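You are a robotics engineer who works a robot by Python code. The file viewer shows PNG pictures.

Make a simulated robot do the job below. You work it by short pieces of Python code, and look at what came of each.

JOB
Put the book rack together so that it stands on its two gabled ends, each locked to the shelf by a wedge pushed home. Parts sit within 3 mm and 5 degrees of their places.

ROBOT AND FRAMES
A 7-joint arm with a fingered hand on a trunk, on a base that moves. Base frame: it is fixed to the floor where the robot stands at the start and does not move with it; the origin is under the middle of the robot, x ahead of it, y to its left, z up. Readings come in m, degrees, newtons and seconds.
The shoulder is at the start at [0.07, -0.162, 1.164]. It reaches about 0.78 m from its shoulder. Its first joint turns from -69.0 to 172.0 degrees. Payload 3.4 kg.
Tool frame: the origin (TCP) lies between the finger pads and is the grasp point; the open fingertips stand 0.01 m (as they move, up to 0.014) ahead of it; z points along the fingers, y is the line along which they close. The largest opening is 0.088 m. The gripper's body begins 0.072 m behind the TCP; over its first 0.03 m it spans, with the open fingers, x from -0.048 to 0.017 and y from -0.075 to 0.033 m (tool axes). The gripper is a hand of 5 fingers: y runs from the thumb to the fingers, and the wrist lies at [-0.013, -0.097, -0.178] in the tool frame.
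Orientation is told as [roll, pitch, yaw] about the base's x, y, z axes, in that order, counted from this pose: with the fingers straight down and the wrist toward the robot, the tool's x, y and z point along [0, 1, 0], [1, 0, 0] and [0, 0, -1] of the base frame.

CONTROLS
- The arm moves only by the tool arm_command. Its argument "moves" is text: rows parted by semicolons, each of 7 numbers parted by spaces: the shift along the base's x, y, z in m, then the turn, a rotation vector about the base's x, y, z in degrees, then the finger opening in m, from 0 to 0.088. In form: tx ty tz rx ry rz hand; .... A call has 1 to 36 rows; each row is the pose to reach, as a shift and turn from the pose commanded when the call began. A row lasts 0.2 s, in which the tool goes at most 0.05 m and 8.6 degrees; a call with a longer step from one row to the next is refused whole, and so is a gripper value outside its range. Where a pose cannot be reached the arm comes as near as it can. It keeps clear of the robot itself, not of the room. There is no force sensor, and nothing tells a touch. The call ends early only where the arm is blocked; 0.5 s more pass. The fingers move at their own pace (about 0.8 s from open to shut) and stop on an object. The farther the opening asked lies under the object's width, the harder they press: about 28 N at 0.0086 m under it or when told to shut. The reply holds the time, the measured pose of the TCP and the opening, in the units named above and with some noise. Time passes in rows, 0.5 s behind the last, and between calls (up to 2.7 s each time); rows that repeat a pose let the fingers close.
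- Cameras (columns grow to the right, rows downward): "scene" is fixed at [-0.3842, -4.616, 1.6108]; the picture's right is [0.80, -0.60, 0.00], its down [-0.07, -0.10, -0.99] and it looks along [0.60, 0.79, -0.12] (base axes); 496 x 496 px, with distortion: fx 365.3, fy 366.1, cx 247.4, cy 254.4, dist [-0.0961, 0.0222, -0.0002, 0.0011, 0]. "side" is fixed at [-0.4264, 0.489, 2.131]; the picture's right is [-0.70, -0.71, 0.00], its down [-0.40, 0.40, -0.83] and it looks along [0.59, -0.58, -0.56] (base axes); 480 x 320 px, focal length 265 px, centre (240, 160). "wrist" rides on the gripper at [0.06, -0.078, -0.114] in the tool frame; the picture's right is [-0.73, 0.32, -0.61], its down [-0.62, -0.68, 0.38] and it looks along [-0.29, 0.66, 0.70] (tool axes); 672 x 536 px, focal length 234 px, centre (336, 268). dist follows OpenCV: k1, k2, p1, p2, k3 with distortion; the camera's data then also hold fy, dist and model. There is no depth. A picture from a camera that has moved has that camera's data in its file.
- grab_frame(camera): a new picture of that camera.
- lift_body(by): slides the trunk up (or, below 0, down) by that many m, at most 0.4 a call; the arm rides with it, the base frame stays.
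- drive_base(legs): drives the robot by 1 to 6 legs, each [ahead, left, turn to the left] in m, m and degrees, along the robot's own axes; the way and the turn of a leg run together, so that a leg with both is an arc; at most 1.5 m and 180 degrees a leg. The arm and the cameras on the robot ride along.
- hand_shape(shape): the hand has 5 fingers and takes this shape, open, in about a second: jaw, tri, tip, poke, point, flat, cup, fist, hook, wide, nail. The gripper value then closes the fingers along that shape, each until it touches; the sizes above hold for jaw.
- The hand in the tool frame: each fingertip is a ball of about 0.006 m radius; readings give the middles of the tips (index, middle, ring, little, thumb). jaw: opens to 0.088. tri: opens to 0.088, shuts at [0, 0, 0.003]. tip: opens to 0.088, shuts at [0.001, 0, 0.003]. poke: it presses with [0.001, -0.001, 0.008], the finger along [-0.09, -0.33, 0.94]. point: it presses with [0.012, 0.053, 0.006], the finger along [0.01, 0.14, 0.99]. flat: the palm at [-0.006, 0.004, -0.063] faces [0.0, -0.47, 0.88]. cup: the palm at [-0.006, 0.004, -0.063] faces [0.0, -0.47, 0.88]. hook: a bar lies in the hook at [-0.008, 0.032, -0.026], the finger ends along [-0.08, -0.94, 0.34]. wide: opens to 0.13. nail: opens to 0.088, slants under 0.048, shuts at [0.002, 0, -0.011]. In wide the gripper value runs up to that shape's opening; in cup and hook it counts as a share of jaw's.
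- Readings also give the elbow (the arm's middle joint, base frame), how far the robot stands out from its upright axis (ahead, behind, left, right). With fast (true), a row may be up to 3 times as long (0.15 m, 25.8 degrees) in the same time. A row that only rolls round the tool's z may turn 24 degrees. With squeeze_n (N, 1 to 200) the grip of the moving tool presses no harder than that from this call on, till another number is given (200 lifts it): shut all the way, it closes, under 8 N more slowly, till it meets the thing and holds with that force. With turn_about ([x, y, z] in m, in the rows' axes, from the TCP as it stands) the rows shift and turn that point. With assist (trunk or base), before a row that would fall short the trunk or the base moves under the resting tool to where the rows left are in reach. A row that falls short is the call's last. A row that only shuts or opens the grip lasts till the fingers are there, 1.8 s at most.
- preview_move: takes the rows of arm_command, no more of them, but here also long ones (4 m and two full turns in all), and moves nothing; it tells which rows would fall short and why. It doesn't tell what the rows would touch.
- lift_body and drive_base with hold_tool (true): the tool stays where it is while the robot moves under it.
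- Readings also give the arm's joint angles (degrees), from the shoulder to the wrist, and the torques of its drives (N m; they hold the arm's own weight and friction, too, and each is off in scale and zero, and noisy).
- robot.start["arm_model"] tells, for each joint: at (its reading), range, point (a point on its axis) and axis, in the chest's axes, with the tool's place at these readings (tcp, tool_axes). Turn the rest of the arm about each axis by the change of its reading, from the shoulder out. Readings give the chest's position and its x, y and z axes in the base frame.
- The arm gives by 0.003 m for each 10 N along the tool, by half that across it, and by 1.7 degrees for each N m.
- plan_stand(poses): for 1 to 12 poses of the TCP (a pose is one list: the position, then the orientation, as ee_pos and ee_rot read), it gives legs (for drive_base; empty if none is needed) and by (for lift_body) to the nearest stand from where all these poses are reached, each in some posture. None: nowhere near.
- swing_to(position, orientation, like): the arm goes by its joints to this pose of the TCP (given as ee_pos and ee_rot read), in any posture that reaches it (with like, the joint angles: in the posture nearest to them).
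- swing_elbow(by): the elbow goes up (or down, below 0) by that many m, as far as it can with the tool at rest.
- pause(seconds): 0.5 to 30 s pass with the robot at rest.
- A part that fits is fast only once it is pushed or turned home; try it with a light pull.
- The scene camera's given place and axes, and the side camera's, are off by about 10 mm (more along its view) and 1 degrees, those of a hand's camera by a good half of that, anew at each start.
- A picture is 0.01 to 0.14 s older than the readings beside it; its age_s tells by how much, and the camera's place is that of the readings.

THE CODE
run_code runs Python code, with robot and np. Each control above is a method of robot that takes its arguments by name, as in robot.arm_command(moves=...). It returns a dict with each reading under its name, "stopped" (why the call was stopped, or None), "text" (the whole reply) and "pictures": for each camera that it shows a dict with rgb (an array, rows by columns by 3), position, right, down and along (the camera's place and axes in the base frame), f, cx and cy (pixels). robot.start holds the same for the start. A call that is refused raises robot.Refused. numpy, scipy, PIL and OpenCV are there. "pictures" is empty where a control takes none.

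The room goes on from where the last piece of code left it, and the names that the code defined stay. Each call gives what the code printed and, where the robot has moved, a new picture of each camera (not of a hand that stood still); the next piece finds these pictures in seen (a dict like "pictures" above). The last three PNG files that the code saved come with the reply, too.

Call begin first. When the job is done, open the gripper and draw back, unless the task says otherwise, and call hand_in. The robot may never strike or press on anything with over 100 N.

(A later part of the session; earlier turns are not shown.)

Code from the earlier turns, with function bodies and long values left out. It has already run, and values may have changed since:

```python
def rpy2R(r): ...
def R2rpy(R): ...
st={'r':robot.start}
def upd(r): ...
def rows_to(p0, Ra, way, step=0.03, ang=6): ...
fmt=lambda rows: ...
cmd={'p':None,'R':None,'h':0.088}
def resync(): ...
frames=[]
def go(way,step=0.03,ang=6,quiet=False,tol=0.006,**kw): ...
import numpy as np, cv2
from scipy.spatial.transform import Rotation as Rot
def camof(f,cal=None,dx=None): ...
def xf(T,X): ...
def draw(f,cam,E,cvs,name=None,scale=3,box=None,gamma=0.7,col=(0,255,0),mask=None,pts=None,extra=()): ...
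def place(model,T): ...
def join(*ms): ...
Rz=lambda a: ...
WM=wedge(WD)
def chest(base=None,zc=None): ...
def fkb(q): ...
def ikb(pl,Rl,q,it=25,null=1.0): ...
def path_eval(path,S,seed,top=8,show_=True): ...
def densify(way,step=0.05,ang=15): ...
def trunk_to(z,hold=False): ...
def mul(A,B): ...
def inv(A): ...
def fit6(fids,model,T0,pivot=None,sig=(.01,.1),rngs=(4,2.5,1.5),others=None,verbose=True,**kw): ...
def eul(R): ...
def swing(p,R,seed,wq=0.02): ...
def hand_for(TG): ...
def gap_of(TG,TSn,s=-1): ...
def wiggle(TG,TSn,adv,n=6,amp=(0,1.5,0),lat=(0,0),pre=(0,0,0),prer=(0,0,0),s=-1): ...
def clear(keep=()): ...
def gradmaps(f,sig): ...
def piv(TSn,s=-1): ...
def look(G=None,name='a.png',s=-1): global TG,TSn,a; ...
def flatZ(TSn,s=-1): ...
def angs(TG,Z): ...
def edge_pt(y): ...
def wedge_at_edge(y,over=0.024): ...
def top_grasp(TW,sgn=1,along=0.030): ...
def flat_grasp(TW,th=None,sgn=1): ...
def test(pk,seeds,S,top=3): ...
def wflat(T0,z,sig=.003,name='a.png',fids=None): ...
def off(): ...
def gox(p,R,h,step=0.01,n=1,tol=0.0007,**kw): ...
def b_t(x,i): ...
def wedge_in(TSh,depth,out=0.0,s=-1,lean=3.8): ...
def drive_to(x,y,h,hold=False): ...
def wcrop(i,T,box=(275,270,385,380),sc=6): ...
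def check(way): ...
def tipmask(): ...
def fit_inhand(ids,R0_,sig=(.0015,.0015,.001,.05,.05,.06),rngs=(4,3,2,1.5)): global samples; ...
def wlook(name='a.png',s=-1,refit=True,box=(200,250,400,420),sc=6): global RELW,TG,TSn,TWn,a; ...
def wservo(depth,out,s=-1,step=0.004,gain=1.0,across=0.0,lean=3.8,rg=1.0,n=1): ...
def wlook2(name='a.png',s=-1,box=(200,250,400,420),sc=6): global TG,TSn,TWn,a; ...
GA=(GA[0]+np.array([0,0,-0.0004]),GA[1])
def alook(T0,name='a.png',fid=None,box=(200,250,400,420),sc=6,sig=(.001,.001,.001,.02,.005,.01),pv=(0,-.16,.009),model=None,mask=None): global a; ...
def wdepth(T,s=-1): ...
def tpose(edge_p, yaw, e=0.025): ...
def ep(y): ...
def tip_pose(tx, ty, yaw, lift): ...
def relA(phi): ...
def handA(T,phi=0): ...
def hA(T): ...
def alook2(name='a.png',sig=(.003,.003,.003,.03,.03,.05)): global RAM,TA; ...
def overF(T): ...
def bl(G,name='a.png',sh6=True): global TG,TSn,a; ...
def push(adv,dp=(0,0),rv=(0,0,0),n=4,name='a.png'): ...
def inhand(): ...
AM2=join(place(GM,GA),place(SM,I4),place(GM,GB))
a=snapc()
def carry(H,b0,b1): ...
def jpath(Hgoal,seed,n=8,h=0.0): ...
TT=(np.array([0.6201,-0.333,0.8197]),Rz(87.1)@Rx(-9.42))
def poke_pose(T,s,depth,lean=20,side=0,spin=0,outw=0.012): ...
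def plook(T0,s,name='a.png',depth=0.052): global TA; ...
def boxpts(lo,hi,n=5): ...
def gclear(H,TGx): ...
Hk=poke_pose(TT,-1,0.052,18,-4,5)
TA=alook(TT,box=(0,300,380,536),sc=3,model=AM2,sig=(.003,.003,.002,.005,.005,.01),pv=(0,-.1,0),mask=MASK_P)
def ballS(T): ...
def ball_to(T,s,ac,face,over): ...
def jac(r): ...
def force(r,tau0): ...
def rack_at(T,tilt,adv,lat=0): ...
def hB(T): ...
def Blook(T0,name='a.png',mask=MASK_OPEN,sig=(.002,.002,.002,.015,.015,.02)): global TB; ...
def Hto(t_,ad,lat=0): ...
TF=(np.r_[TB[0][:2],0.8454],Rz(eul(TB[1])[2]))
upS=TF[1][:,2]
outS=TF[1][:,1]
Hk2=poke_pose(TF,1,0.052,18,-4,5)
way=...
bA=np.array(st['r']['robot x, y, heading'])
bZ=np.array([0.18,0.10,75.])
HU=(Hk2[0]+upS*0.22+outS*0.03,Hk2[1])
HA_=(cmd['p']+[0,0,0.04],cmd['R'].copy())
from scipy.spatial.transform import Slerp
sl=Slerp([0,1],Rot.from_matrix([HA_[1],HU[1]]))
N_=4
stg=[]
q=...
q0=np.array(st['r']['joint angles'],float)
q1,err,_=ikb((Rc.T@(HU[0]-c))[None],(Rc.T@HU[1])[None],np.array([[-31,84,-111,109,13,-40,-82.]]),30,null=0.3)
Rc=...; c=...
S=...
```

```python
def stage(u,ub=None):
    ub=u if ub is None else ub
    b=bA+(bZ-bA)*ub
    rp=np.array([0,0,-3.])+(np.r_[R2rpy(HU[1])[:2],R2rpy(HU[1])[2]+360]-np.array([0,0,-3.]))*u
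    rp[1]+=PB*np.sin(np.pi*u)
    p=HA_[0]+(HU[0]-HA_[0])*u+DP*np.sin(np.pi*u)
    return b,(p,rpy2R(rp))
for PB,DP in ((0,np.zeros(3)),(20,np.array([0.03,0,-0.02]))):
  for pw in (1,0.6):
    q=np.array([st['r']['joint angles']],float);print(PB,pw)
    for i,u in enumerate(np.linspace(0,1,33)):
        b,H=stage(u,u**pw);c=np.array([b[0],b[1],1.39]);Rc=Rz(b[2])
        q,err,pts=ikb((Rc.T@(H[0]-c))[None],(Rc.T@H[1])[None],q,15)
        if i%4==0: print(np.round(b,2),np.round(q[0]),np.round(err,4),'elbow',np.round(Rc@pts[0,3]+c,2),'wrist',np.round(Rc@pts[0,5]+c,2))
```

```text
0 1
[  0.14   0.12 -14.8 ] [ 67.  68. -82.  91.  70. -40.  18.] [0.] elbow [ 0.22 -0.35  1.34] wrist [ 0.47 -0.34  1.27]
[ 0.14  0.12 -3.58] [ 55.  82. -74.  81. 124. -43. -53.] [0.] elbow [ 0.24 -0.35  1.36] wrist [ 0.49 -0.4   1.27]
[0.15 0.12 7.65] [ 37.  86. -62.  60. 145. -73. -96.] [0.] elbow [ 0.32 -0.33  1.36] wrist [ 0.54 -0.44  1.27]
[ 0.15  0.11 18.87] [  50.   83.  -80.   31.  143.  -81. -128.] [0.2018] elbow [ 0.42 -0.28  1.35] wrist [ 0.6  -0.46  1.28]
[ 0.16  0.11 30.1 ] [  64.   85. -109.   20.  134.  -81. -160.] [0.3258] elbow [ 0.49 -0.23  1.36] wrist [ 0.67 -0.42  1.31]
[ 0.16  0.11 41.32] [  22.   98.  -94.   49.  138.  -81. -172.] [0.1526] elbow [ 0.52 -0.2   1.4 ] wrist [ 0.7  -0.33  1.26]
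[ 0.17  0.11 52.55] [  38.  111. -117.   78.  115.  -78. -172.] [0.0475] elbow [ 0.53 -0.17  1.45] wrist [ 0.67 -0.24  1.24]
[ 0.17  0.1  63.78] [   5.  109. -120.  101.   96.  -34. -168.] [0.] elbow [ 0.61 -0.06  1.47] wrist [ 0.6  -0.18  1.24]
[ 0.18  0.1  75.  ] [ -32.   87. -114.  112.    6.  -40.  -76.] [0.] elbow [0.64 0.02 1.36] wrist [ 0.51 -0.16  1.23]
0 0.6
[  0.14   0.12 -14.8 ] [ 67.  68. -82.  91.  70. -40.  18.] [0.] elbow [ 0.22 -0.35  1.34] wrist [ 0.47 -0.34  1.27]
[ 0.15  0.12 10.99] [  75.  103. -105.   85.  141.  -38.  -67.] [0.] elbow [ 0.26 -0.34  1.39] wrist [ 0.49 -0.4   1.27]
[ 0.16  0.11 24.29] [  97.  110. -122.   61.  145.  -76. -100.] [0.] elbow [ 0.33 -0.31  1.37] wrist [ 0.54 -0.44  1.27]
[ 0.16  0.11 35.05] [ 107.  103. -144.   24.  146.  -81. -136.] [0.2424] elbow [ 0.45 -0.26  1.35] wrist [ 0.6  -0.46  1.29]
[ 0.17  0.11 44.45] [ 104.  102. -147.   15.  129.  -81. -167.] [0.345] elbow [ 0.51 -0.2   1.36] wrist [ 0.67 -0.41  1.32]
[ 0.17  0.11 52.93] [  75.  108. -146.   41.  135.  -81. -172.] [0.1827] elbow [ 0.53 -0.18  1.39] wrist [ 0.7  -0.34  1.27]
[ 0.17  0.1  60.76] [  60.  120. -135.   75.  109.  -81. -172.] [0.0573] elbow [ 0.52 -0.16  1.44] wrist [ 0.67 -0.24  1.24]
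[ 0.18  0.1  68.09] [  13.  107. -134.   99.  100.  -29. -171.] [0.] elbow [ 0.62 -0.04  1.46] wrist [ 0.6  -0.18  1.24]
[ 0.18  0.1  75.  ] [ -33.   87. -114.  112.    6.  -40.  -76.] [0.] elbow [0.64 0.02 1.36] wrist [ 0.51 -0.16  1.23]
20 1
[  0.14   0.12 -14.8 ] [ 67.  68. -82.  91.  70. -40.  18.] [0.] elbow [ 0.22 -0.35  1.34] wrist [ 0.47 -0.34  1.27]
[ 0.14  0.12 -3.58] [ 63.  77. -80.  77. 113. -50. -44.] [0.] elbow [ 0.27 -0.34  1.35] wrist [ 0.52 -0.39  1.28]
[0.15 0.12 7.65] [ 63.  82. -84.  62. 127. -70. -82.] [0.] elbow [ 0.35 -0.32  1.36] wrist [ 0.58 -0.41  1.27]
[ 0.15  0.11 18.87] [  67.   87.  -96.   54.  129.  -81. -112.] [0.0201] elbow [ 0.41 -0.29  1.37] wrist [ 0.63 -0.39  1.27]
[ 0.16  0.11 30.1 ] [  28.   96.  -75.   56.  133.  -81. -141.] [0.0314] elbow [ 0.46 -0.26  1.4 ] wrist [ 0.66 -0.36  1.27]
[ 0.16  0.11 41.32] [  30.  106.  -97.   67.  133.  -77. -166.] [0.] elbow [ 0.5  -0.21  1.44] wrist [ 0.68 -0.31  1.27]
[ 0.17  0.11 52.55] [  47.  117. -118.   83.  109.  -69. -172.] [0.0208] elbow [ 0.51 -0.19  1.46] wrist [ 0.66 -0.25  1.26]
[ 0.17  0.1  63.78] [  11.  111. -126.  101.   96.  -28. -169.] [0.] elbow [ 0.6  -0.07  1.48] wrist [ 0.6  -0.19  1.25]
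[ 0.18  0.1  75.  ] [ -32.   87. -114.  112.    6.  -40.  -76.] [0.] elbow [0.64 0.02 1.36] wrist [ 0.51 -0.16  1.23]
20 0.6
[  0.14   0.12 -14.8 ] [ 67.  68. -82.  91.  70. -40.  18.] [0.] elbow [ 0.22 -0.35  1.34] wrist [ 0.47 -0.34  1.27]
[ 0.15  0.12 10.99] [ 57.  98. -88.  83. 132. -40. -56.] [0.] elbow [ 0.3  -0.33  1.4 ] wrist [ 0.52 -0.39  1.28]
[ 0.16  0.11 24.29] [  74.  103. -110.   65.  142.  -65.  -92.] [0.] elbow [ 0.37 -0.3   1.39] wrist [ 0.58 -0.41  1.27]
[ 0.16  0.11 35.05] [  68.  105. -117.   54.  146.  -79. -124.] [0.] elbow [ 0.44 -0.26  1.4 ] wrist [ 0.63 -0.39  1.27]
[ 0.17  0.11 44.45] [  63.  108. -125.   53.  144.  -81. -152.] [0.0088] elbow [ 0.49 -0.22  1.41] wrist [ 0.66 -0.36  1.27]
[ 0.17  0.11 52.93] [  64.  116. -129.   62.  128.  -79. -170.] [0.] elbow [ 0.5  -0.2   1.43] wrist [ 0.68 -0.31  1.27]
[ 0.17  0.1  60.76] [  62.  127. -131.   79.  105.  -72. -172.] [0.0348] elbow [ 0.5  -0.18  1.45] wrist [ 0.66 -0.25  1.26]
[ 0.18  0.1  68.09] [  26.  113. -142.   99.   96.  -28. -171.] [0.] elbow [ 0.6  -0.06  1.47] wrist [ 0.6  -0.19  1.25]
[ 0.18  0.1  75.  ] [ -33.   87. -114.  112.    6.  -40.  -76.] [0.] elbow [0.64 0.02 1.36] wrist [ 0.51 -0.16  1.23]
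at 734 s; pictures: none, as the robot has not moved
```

```python
c,Rc=chest();c=c.copy();c[2]=1.45
qa=q0.copy()
for q7 in (21,-20,-60,-100,-130):
    qa[6]=q7;p_,R_,pts,_=fkb(qa[None]);print(q7,np.round(Rc@p_[0]+c,3),np.round(R2rpy(Rc@R_[0])))
for q7 in (-100,-130):
    qa[6]=q7;p_,R_,pts,_=fkb(qa[None]);H1=(Rc@p_[0]+c,Rc@R_[0]);HU2=(HU[0]+[0,0,0.04],HU[1])
    sl=Slerp([0,1],Rot.from_matrix([H1[1],HU2[1]]));q=qa[None].copy();print(q7,np.degrees(Rot.from_matrix(HU2[1]@H1[1].T).as_rotvec()))
    for i,u in enumerate(np.linspace(0,1,33)):
        b=bA+(bZ-bA)*u;H=(H1[0]+(HU2[0]-H1[0])*u,sl(u).as_matrix());c_=np.array([b[0],b[1],1.45]);Rc_=Rz(b[2])
        q,err,pts=ikb((Rc_.T@(H[0]-c_))[None],(Rc_.T@H[1])[None],q,15)
        if i%4==0: print(np.round(b,2),np.round(q[0]),np.round(err,4),'elbow',np.round(Rc_@pts[0,3]+c_,2),'wrist',np.round(Rc_@pts[0,5]+c_,2))
```

```text
21 [ 0.57  -0.328  1.116] [-1. -0. -3.]
-20 [ 0.568 -0.35   1.116] [-24.   7.  29.]
-60 [ 0.578 -0.368  1.124] [-41.  25.  57.]
-100 [ 0.595 -0.373  1.137] [-49.  48.  84.]
-130 [ 0.608 -0.367  1.146] [-42.  65. 115.]
-100 [-74.4785  88.9595 101.0779]
[  0.14   0.12 -14.8 ] [  62.   66.  -83.   89.   65.  -35. -101.] [0.] elbow [ 0.23 -0.34  1.38] wrist [ 0.47 -0.33  1.29]
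[ 0.14  0.12 -3.58] [  61.   82.  -85.   96.   70.  -42. -114.] [0.] elbow [ 0.25 -0.35  1.42] wrist [ 0.49 -0.33  1.31]
[0.15 0.12 7.65] [  50.   96.  -80.  101.   72.  -46. -125.] [0.] elbow [ 0.28 -0.34  1.46] wrist [ 0.51 -0.31  1.32]
[ 0.15  0.11 18.87] [  25.  109.  -74.  106.   73.  -39. -130.] [0.] elbow [ 0.35 -0.31  1.52] wrist [ 0.52 -0.29  1.33]
[ 0.16  0.11 30.1 ] [   5.  118.  -79.  109.   68.  -27. -126.] [0.] elbow [ 0.44 -0.24  1.57] wrist [ 0.53 -0.26  1.33]
[ 0.16  0.11 41.32] [  -5.  118.  -91.  111.   49.  -22. -112.] [0.] elbow [ 0.52 -0.17  1.57] wrist [ 0.54 -0.24  1.32]
[ 0.17  0.11 52.55] [ -11.  112. -104.  112.   27.  -25.  -95.] [0.] elbow [ 0.58 -0.11  1.54] wrist [ 0.53 -0.21  1.3 ]
[ 0.17  0.1  63.78] [ -24.  100. -109.  112.   11.  -31.  -80.] [0.] elbow [ 0.63 -0.04  1.48] wrist [ 0.52 -0.18  1.29]
[ 0.18  0.1  75.  ] [ -32.   85. -112.  110.   10.  -40.  -80.] [0.] elbow [0.64 0.01 1.41] wrist [ 0.51 -0.16  1.27]
-130 [-75.7074  77.8322  69.8373]
[  0.14   0.12 -14.8 ] [  63.   66.  -85.   89.   65.  -35. -130.] [0.] elbow [ 0.23 -0.35  1.39] wrist [ 0.47 -0.33  1.29]
[ 0.14  0.12 -3.58] [  64.   82.  -89.   97.   65.  -41. -136.] [0.] elbow [ 0.25 -0.35  1.42] wrist [ 0.48 -0.32  1.31]
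[0.15 0.12 7.65] [  49.   97.  -81.  104.   64.  -44. -141.] [0.] elbow [ 0.28 -0.34  1.46] wrist [ 0.5  -0.3   1.32]
[ 0.15  0.11 18.87] [  18.  111.  -71.  109.   61.  -34. -135.] [0.] elbow [ 0.35 -0.3   1.54] wrist [ 0.51 -0.28  1.33]
[ 0.16  0.11 30.1 ] [   2.  119.  -80.  112.   47.  -26. -120.] [0.] elbow [ 0.44 -0.24  1.57] wrist [ 0.52 -0.26  1.32]
[ 0.16  0.11 41.32] [  -4.  118.  -94.  114.   30.  -26. -106.] [0.] elbow [ 0.51 -0.17  1.57] wrist [ 0.52 -0.23  1.32]
[ 0.17  0.11 52.55] [ -12.  112. -105.  114.   14.  -29.  -90.] [0.] elbow [ 0.58 -0.11  1.54] wrist [ 0.52 -0.21  1.3 ]
[ 0.17  0.1  63.78] [ -25.  100. -109.  113.    7.  -35.  -79.] [0.] elbow [ 0.63 -0.04  1.48] wrist [ 0.52 -0.18  1.29]
[ 0.18  0.1  75.  ] [ -32.   85. -112.  110.   10.  -40.  -80.] [0.] elbow [0.64 0.01 1.41] wrist [ 0.51 -0.16  1.27]
at 734 s; pictures: none, as the robot has not moved
```

```python
trunk_to(1.45)
r=upd(robot.hand_shape(shape='poke'));resync();cmd['h']=0.0
c,Rc=chest();q0=np.array(st['r']['joint angles'],float);way=[]
for q7 in np.linspace(q0[6],-100,11)[1:]:
    qa=q0.copy();qa[6]=q7;p_,R_,pts,_=fkb(qa[None]);way.append((Rc@p_[0]+c,Rc@R_[0],0.0))
go(way,step=0.04,ang=7)
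```

```text
t 735.4 pos [0.5703, -0.3306, 1.1135] rot [-0.3, -0.3, -3.0] w 0.0551 stopped None 
  q [62.9, 66.4, -84.3, 89.9, 64.8, -35.3, 21.8] tau [9.67, 4.61, 5.36, 1.14, -0.02, 0.35, 0.03] elbow [0.2293, -0.35, 1.3844] base [0.1384, 0.1234, -14.8]
pos [0.5955, -0.3745, 1.1367] rot [-49.2, 47.8, 84.7] w 0.0001 err mm [ 0.6 -1.4 -0.4] deg [ 0.  -0.   0.2] q [76.0, 66.2, -102.2, 90.6, 65.2, -30.2, -94.7] tau [9.73, 2.84, 5.27, 0.3, -0.11, 0.28, 0.05]
at 742 s; pictures: scene, wrist, side
```

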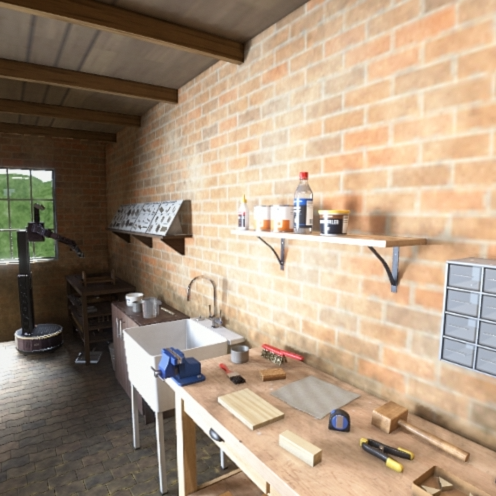

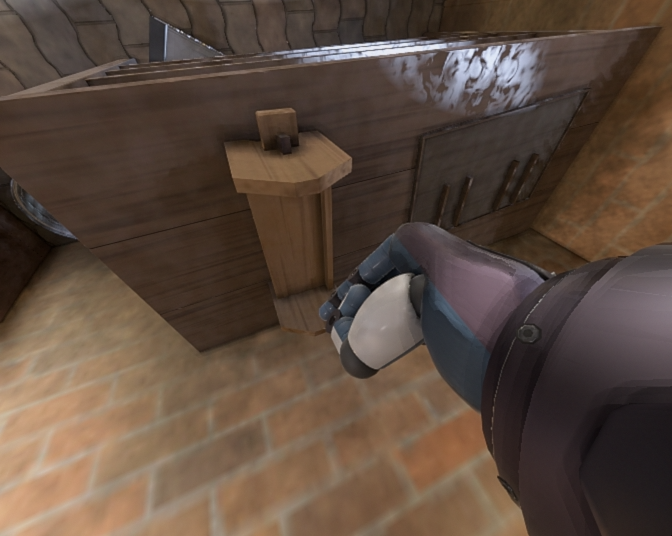

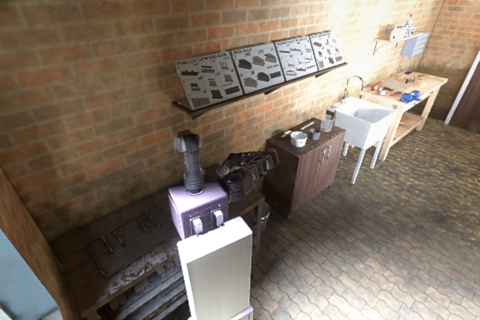

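```python
H1=(cmd['p'].copy(),cmd['R'].copy());sl=Slerp([0,1],Rot.from_matrix([H1[1],HU2[1]]))
def stage_go(u):
    b=bA+(bZ-bA)*u;drive_to(*b)
    H=(H1[0]+(HU2[0]-H1[0])*u,sl(u).as_matrix(),0.0)
    pv=robot.preview_move(moves=fmt(rows_to(cmd['p'],cmd['R'],[H],0.04,7)))['text'].split('\n')[0];print(pv)
    if 'every row' not in pv: raise RuntimeError('not in reach')
    go([H],step=0.04,ang=7);print('   elbow',st['r']['elbow'])
stage_go(0.25);stage_go(0.5)
```

```text
t 743.7 pos [0.7601, -0.1686, 1.1359] rot [-49.1, 47.7, 107.2] w 0.0001 stopped None 
  q [76.0, 66.2, -102.2, 90.6, 65.1, -30.3, -94.5] tau [9.36, 2.35, 5.16, 0.77, -0.13, 0.27, 0.06] elbow [0.4204, -0.2828, 1.4069] base [0.1481, 0.1176, 7.6]
every row is in reach
pos [0.582, -0.3617, 1.1425] rot [-3.4, 55.6, 146.9] w 0.0001 err mm [1.4 0.3 1.2] deg [-0.2 -0.1 -0. ] q [75.2, 96.4, -102.7, 103.7, 68.8, -49.6, -124.6] tau [3.39, 3.03, 4.91, 0.01, -0.11, 0.09, 0.05]
   elbow [0.2731, -0.3433, 1.4465]
t 748.4 pos [0.7421, -0.1685, 1.1438] rot [-3.6, 55.5, 169.2] w 0.0001 stopped None 
  q [75.2, 96.5, -102.7, 103.7, 68.7, -49.6, -124.6] tau [3.46, 3.55, 4.84, 0.52, -0.18, 0.13, 0.07] elbow [0.4507, -0.2679, 1.4482] base [0.1646, 0.114, 30.1]
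every row is in reach
pos [0.5659, -0.3509, 1.1429] rot [27.5, 36.1, -164.4] w 0.0001 err mm [-0.5  0.1 -2.7] deg [ 0.  -0.1  0.3] q [64.6, 120.2, -108.0, 111.3, 61.9, -57.0, -143.2] tau [-1.67, 4.91, 3.54, -0.4, -0.21, -0.2, 0.06]
   elbow [0.3379, -0.2987, 1.4956]
at 751 s; pictures: scene, wrist, side
```

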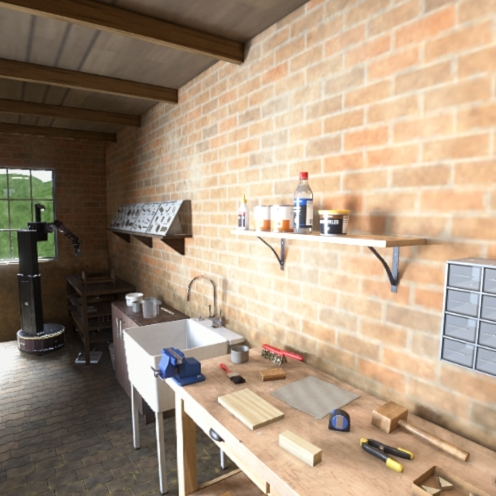

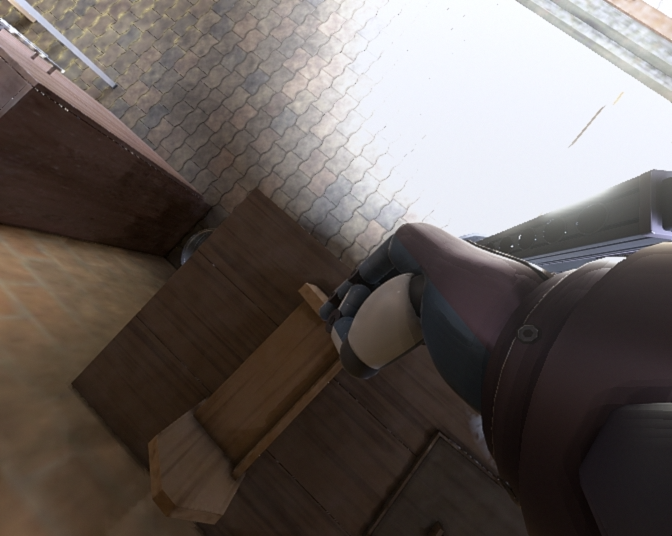

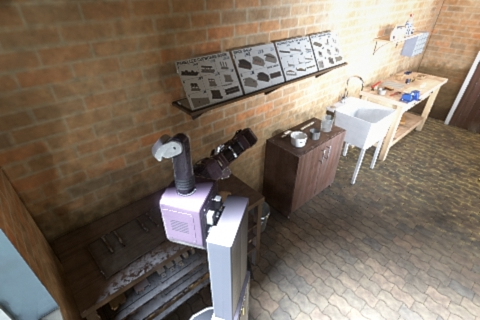

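```python
swing(cmd['p'],cmd['R'],[5,118,-79,109,68,-27,-126])
stage_go(0.75)
```

```text
ik [   4.  118.  -80.  110.   65.  -26. -123.] [0.] elbow [ 0.4451 -0.2387  1.5721]
t 753.2 pos [0.5665, -0.3503, 1.1457] rot [27.6, 35.9, -164.7] w 0.0001 stopped None 
  q [2.1, 118.9, -77.8, 111.3, 64.2, -26.3, -120.9] tau [1.41, 11.76, 0.85, -1.45, -0.01, -0.27, -0.02] elbow [0.4465, -0.2383, 1.574] base [0.1646, 0.114, 30.1]
t 755.2 pos [0.716, -0.1713, 1.1444] rot [27.6, 35.8, -142.3] w 0.0001 stopped None 
  q [2.1, 118.9, -77.8, 111.3, 64.2, -26.3, -120.9] tau [1.42, 12.68, 0.85, -1.19, -0.11, -0.29, 0.05] elbow [0.5636, -0.1112, 1.5749] base [0.1657, 0.1023, 52.7]
every row is in reach
pos [0.5519, -0.3398, 1.1512] rot [33.1, 7.8, -136.6] w 0.0001 err mm [-0.3  0.1  1.4] deg [ 0.1 -0.   0.2] q [5.7, 115.5, -112.1, 114.4, 35.9, -31.0, -110.0] tau [-2.37, 12.48, -1.72, -1.37, 0.06, -0.52, 0.05]
   elbow [0.5533, -0.135, 1.5576]
at 757 s; pictures: scene, wrist, side
```

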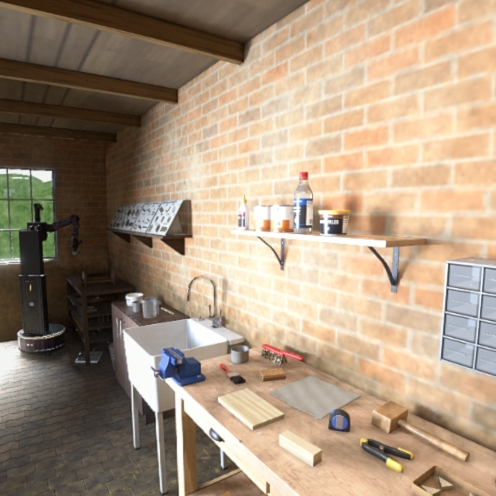

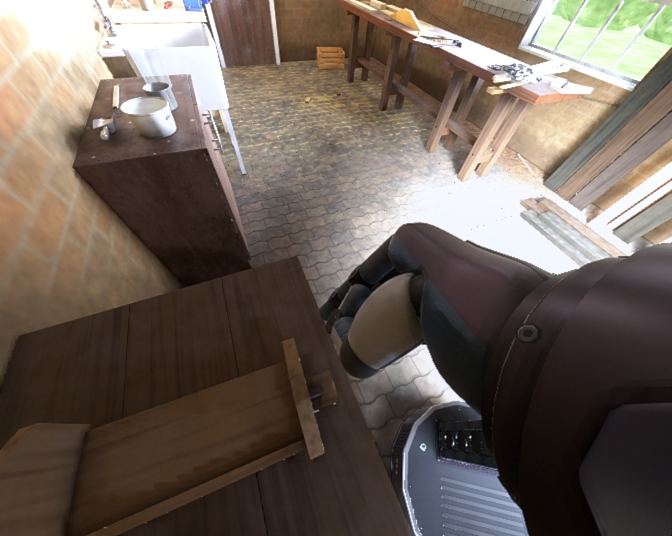

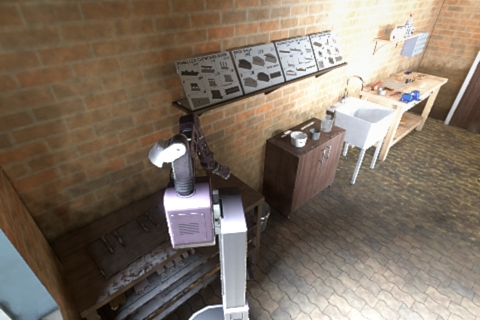

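```python
stage_go(1.0)
swing(cmd['p'],cmd['R'],[-32,85,-112,110,10,-40,-80])
trunk_to(1.39)
way=[(Hk2[0]+upS*0.14+outS*0.035,Hk2[1],0.0),(Hk2[0]+upS*0.06+outS*0.025,Hk2[1],0.0)]
check(way+[(Hk2[0]+upS*0.008,Hk2[1],0.0),(Hk2[0]-upS*0.02,Hk2[1],0.0)])
```

```text
t 759.1 pos [0.7056, -0.1608, 1.1514] rot [33.0, 7.7, -114.2] w 0.0001 stopped None 
  q [5.3, 115.5, -111.8, 114.3, 36.4, -30.8, -110.4] tau [-1.78, 12.26, -1.74, -0.84, 0.08, -0.47, 0.03] elbow [0.632, 0.0311, 1.558] base [0.1824, 0.0971, 75.1]
every row is in reach
pos [0.5404, -0.3295, 1.1545] rot [24.9, -19.8, -110.2] w 0.0001 err mm [ 2.4 -0.6  0.4] deg [ 0.1  0.1 -0.1] q [-18.1, 84.6, -126.7, 110.7, 9.9, -40.7, -77.6] tau [-4.63, 10.59, -5.15, 1.16, 0.6, -0.09, -0.02]
   elbow [0.6398, 0.0147, 1.4094]
ik [ -31.   85. -112.  111.   12.  -41.  -81.] [0.] elbow [0.6399 0.0079 1.4148]
t 761.9 pos [0.5382, -0.3311, 1.1527] rot [24.9, -19.8, -110.2] w 0.0001 stopped None 
  q [-31.2, 85.4, -113.0, 111.4, 10.1, -41.4, -79.2] tau [-4.72, 9.58, -4.97, 0.8, 0.52, -0.13, 0.01] elbow [0.6454, 0.0117, 1.4122] base [0.1823, 0.0971, 75.1]
t 763.3 pos [0.5381, -0.3285, 1.0963] rot [24.9, -20.0, -110.1] w 0.0001 stopped None 
  q [-31.2, 85.3, -112.9, 111.3, 10.2, -41.4, -79.3] tau [-4.79, 8.78, -4.49, 0.65, 0.59, -0.11, 0.0] elbow [0.6426, 0.0107, 1.3541] base [0.1823, 0.0971, 75.1]
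[ 0.18  0.1  75.1   1.39] margin 33 elbow z 1.21 [ -32.   85. -112.  111.   11.  -41.  -81.] [ -22.   53. -105.   56.   64.  -31. -130.]
[[ -32.   85. -112.  111.   11.  -41.  -81.]
 [ -30.   81. -110.  107.   17.  -41.  -85.]
 [ -28.   77. -109.  102.   23.  -41.  -89.]
 [ -26.   72. -107.   94.   30.  -39.  -95.]
 [ -24.   67. -107.   84.   38.  -37. -103.]
 [ -23.   63. -106.   76.   46.  -34. -111.]
 [ -23.   59. -106.   66.   55.  -32. -121.]
 [ -22.   53. -105.   56.   64.  -31. -130.]]
every row is in reach
at 763 s; pictures: scene, wrist, side
```

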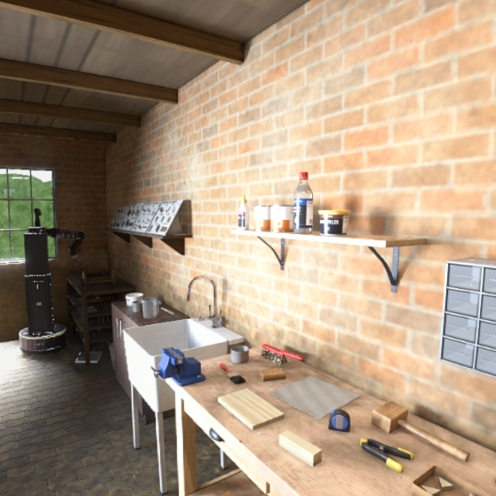

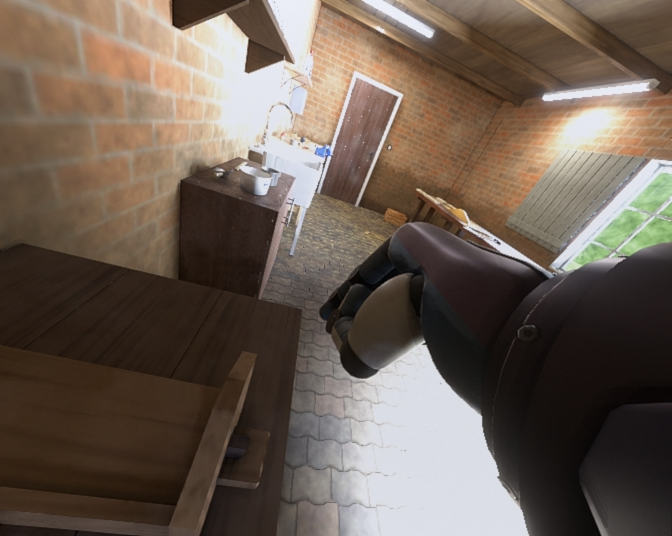

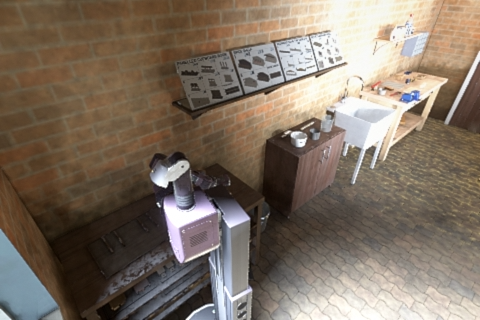

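```python
go(way,step=0.02)
plook(TF,1,None);a_before=a;T2b=TA
m=join(place(AM2,TA),place(WM,wedge_in(TA,0.052,s=1)));draw(frames[a],camof(frames[a]),m[0],m[1],'b.png',box=(225,330,315,435),scale=10,gamma=0.45)
```

```text
pos [0.5426, -0.3302, 0.9536] rot [24.9, -19.9, -110.2] w 0.0001 err mm [-0.4 -0.8 -0.5] deg [ 0.1  0.1 -0.1] q [-21.4, 66.6, -111.2, 84.9, 37.2, -36.3, -100.0] tau [-5.51, 9.58, -3.97, 1.25, 0.35, -0.36, 0.03]
assembly [ 0.7477 -0.3548  0.8451] [ 0.11  0.01 83.8 ] px 0.20 n 580
   ball: across 0.9 | from gable face 36.3 | over tenon 89.88 | tip in tool [0.0024, 0.0005, 0.0024] | lag up -0.5 tau [-5.51, 9.58, -3.97, 1.25, 0.35, -0.36, 0.03]
at 766 s; pictures: scene, wrist, side, b.png
```

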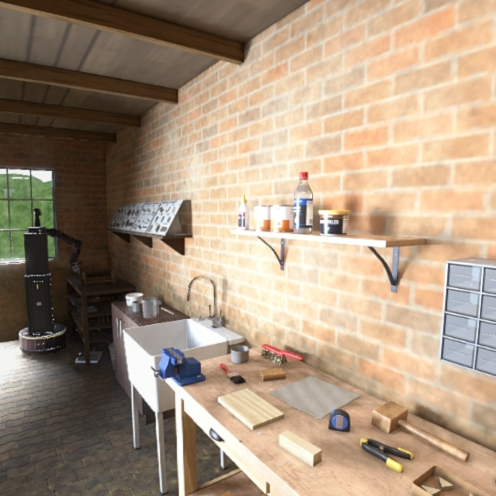

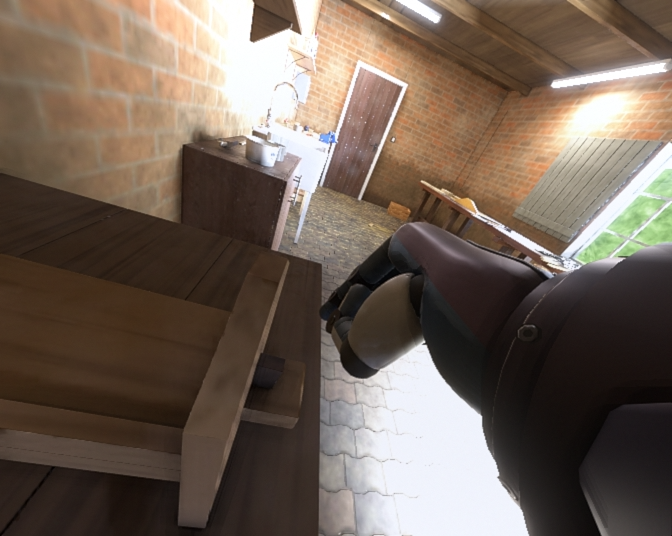

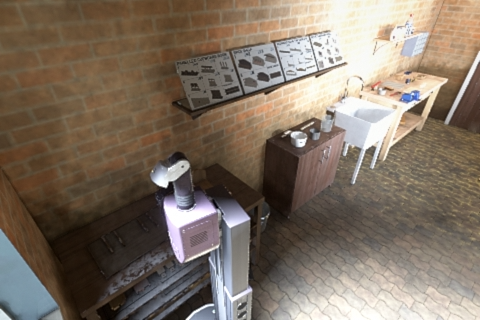

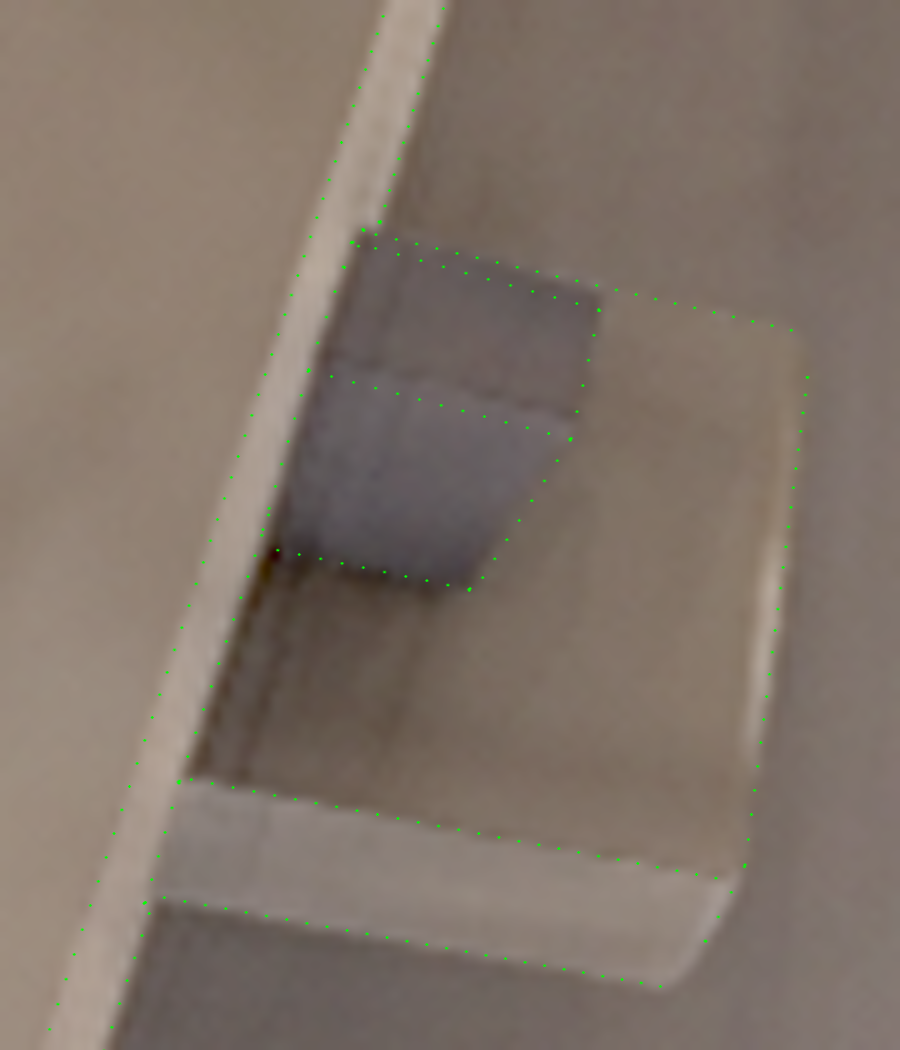

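```python
T2=TA;upS=T2[1][:,2]
p1=ball_to(T2,1,0,0.020,0.050);p2=ball_to(T2,1,0,0.012,0.039)
go([(p1,cmd['R'],0.0),(p2,cmd['R'],0.0)],step=0.008);plook(T2,1,None)
go([(ball_to(TA,1,0,0.0115,0.033),cmd['R'],0.0)],step=0.003,quiet=True);plook(T2,1,None)
tau0=np.array(st['r']['joint torques'])
for k in range(6):
    go([(cmd['p']-upS*0.002,cmd['R'],0.0,2)],step=0.002,quiet=True,tol=0.012);plook(T2,1,None)
    Ff=force(st['r'],tau0);print('   F',np.round(Ff,1),'along wedge %.1f'%(Ff@upS))
    if Ff@upS>30 or abs(eul(TA[1])[0])>0.6 or st['r']['bad']: break
```

```text
pos [0.5658, -0.3336, 0.9023] rot [24.9, -19.9, -110.2] w 0.0001 err mm [-1.1 -0.7 -0.9] deg [ 0.1  0.1 -0.1] q [-18.5, 58.3, -113.7, 66.9, 54.9, -29.4, -115.9] tau [-5.24, 9.34, -3.68, 0.36, 0.29, -0.43, 0.03]
assembly [ 0.749  -0.3549  0.8449] [ 0.13 -0.08 83.73] px 0.21 n 745
   ball: across -0.4 | from gable face 13.3 | over tenon 37.96 | tip in tool [0.0024, 0.0005, 0.0024] | lag up -0.9 tau [-5.24, 9.34, -3.68, 0.36, 0.29, -0.43, 0.03]
assembly [ 0.7491 -0.3553  0.8447] [ 0.08  0.05 83.81] px 0.19 n 605
   ball: across 0.8 | from gable face 10.8 | over tenon 33.62 | tip in tool [0.0024, 0.0005, 0.0024] | lag up -0.1 tau [-5.49, 9.18, -3.48, 0.5, 0.29, -0.53, 0.03]
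assembly [ 0.7493 -0.3547  0.8442] [ 0.05  0.09 83.8 ] px 0.18 n 612
   ball: across 0.1 | from gable face 10.9 | over tenon 32.42 | tip in tool [0.0024, 0.0005, 0.0024] | lag up -0.1 tau [-5.83, 8.72, -3.29, 0.34, 0.23, -0.32, -0.01]
   F [-0.3  3.   3.2] along wedge 3.2
assembly [ 0.7489 -0.3547  0.8441] [ 0.11  0.09 83.8 ] px 0.18 n 608
   ball: across 0.1 | from gable face 10.9 | over tenon 31.25 | tip in tool [0.0024, 0.0005, 0.0024] | lag up 0.2 tau [-4.83, 7.76, -2.36, 0.54, 0.14, 0.0, -0.06]
   F [0.3 1.5 4.4] along wedge 4.4
assembly [ 0.7488 -0.3548  0.8437] [ 0.11  0.19 83.82] px 0.18 n 610
   ball: across -0.1 | from gable face 10.9 | over tenon 30.19 | tip in tool [0.0021, 0.0003, 0.003] | lag up 1.9 tau [-2.95, 6.78, -1.53, 0.4, -0.07, 0.42, -0.11]
   F [0.1 0.1 6.8] along wedge 6.8
assembly [ 0.7489 -0.3552  0.844 ] [ 0.09  0.14 83.82] px 0.17 n 613
   ball: across -0.3 | from gable face 10.8 | over tenon 29.87 | tip in tool [0.0021, 0.0003, 0.003] | lag up 3.7 tau [-1.29, 6.32, -0.6, -0.53, -0.4, 0.86, -0.18]
   F [-1.8  1.5 12. ] along wedge 12.0
assembly [ 0.7502 -0.3551  0.8449] [-0.01  0.13 83.84] px 0.18 n 621
   ball: across 1.1 | from gable face 11.4 | over tenon 30.15 | tip in tool [0.002, -0.0007, 0.0015] | lag up 5.7 tau [-0.28, 5.13, 0.49, 0.16, -0.58, 1.63, -0.31]
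   F [-0.7  1.2 15.5] along wedge 15.5
assembly [ 0.7494 -0.3555  0.8443] [ 0.05  0.08 83.78] px 0.16 n 616
   ball: across -0.0 | from gable face 11.1 | over tenon 30.36 | tip in tool [0.002, 0.001, 0.0022] | lag up 6.8 tau [0.16, 5.45, 0.65, -0.28, -0.78, 1.61, -0.24]
   F [-1.9  1.1 16.2] along wedge 16.2
at 773 s; pictures: scene, wrist, side
```

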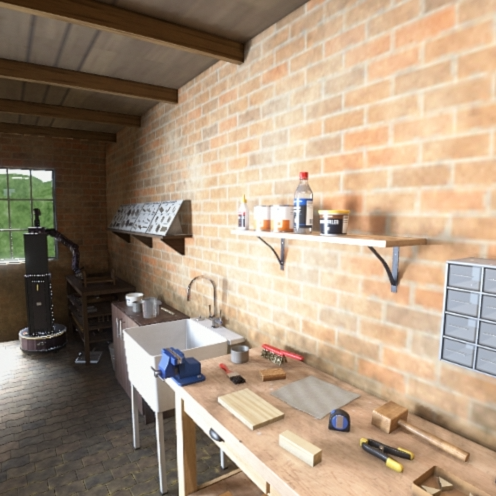

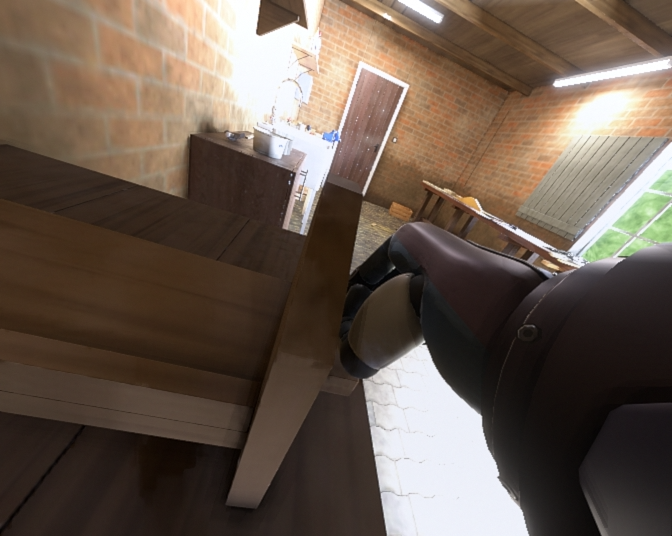

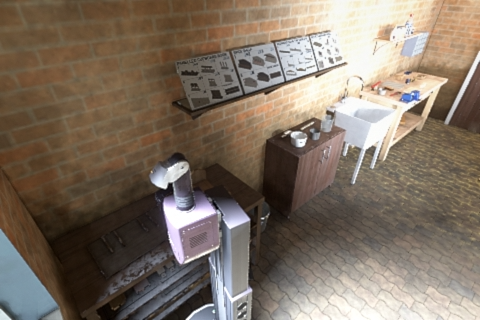

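```python
for k in range(6):
    go([(cmd['p']-upS*0.002,cmd['R'],0.0,2)],step=0.002,quiet=True,tol=0.012);plook(T2,1,None)
    Ff=force(st['r'],tau0);print('   F',np.round(Ff,1),'along wedge %.1f'%(Ff@upS))
    if Ff@upS>32 or abs(eul(TA[1])[0])>0.6 or st['r']['bad']: break
```

```text
assembly [ 0.7497 -0.3555  0.8446] [ 0.09  0.04 83.73] px 0.16 n 613
   ball: across -0.5 | from gable face 11.1 | over tenon 29.89 | tip in tool [0.002, 0.001, 0.0022] | lag up 8.4 tau [1.81, 4.17, 1.45, -1.05, -1.05, 2.15, -0.31]
   F [-3.3  3.4 22.3] along wedge 22.3
assembly [ 0.7484 -0.3553  0.844 ] [ 0.11  0.1  83.78] px 0.15 n 617
   ball: across -0.4 | from gable face 11.0 | over tenon 29.57 | tip in tool [0.002, 0.001, 0.0022] | lag up 9.7 tau [2.76, 2.37, 2.82, -0.68, -1.28, 2.85, -0.42]
   F [-2.6  4.3 26.9] along wedge 26.9
assembly [ 0.7489 -0.3547  0.8438] [ 0.07  0.07 83.89] px 0.16 n 633
   ball: across -0.3 | from gable face 11.0 | over tenon 29.53 | tip in tool [0.002, 0.001, 0.0022] | lag up 11.7 tau [4.01, 0.97, 3.51, -0.21, -1.3, 3.25, -0.5]
   F [-1.3  2.4 27.7] along wedge 27.7
assembly [ 0.7483 -0.355   0.8442] [ 0.22  0.04 83.76] px 0.25 n 679
   ball: across -0.0 | from gable face 10.2 | over tenon 27.39 | tip in tool [0.0022, -0.0008, 0.0032] | lag up 13.6 tau [5.27, -0.29, 4.59, -0.56, -1.51, 4.03, -0.6]
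   F [-2.   5.1 34.2] along wedge 34.2
at 776 s; pictures: scene, wrist, side
```

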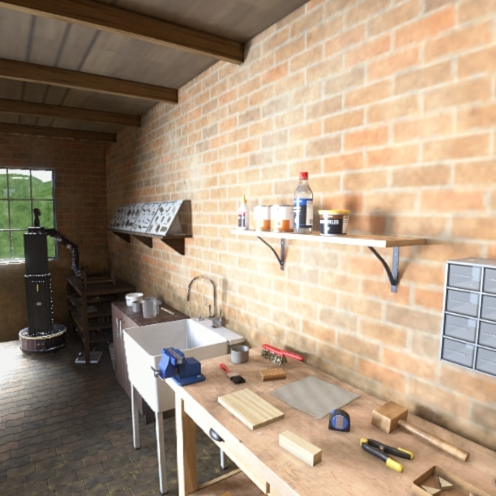

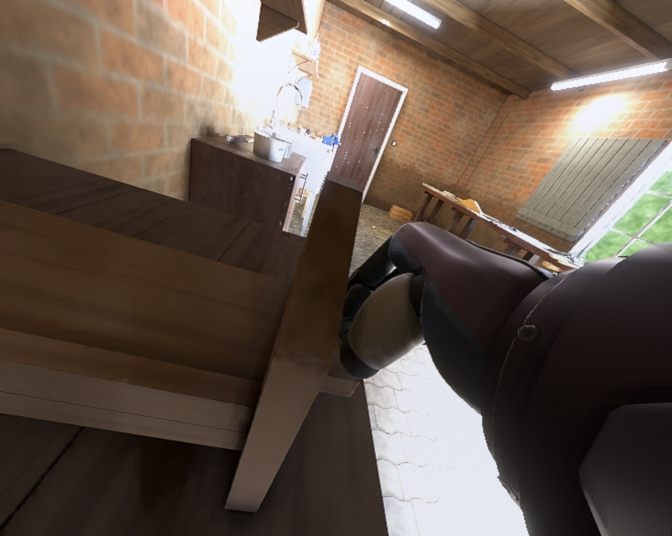

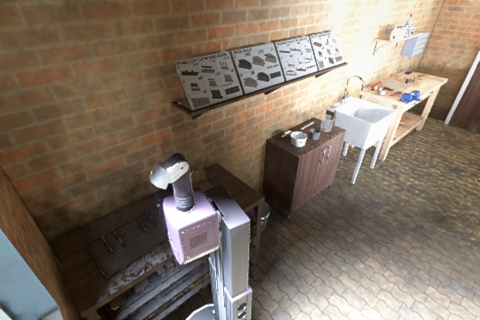

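```python
go([(cmd['p'],cmd['R'],0.0,2)],quiet=True,tol=0.012);plook(T2,1,None)
go([(cmd['p']+upS*0.026,cmd['R'],0.0)],step=0.005,tol=0.012)
go([(Hk2[0]+upS*0.035+outS*0.012,Hk2[1],0.0),(Hk2[0]+upS*0.06+outS*0.025,Hk2[1],0.0)],step=0.012)
plook(TF,1,None);a_after=a;T2a=TA
def wedge_fit(fid,T,s):
    best=[]
    Tw=wedge_in(T,0.051,s=s);oth=place(AM2,T)[1]
    Tw2,Fr=fit6([fid],WM,Tw,pivot=[0,0,0],others=oth,verbose=False,rngs=(3,2),sig=[.0003,.0003,.01,.002,.002,.002])
    L=mul(inv(T),Tw2);c=xf(L,np.array([0,0,0.]));return (c[2]-.0178)*1000,len(Fr['R'][0]),np.median(abs(Fr['R'][0]))
m=join(place(AM2,TA),place(WM,wedge_in(TA,0.052,s=1)));draw(frames[a],camof(frames[a]),m[0],m[1],'b.png',box=(225,330,315,435),scale=10,gamma=0.45)
```

```text
assembly [ 0.7482 -0.3552  0.8441] [ 0.24  0.04 83.71] px 0.23 n 677
   ball: across -0.8 | from gable face 10.7 | over tenon 28.79 | tip in tool [0.0022, 0.001, 0.0024] | lag up 13.6 tau [5.46, 0.42, 4.55, 0.01, -1.48, 3.89, -0.59]
pos [0.5675, -0.334, 0.9028] rot [25.0, -20.0, -110.2] w 0.0001 err mm [-1.2 -1.3 -1.4] deg [-0.1  0.1 -0.1] q [-18.6, 58.7, -113.6, 67.0, 54.8, -29.3, -116.0] tau [-6.11, 9.8, -3.27, 0.72, 0.22, -0.54, 0.05]
pos [0.544, -0.3294, 0.9531] rot [24.9, -19.8, -110.2] w 0.0001 err mm [ 0.9  0.  -1. ] deg [ 0.1  0.1 -0.1] q [-21.4, 66.6, -111.1, 84.9, 37.2, -36.3, -100.0] tau [-6.01, 9.4, -3.83, 0.94, 0.45, -0.33, 0.02]
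assembly [ 0.749  -0.3548  0.8442] [ 0.13 -0.01 83.81] px 0.20 n 582
   ball: across 3.1 | from gable face 37.0 | over tenon 89.27 | tip in tool [0.0015, -0.0013, 0.0019] | lag up -1.0 tau [-6.01, 9.4, -3.83, 0.94, 0.45, -0.33, 0.02]
at 780 s; pictures: scene, wrist, side, b.png
```

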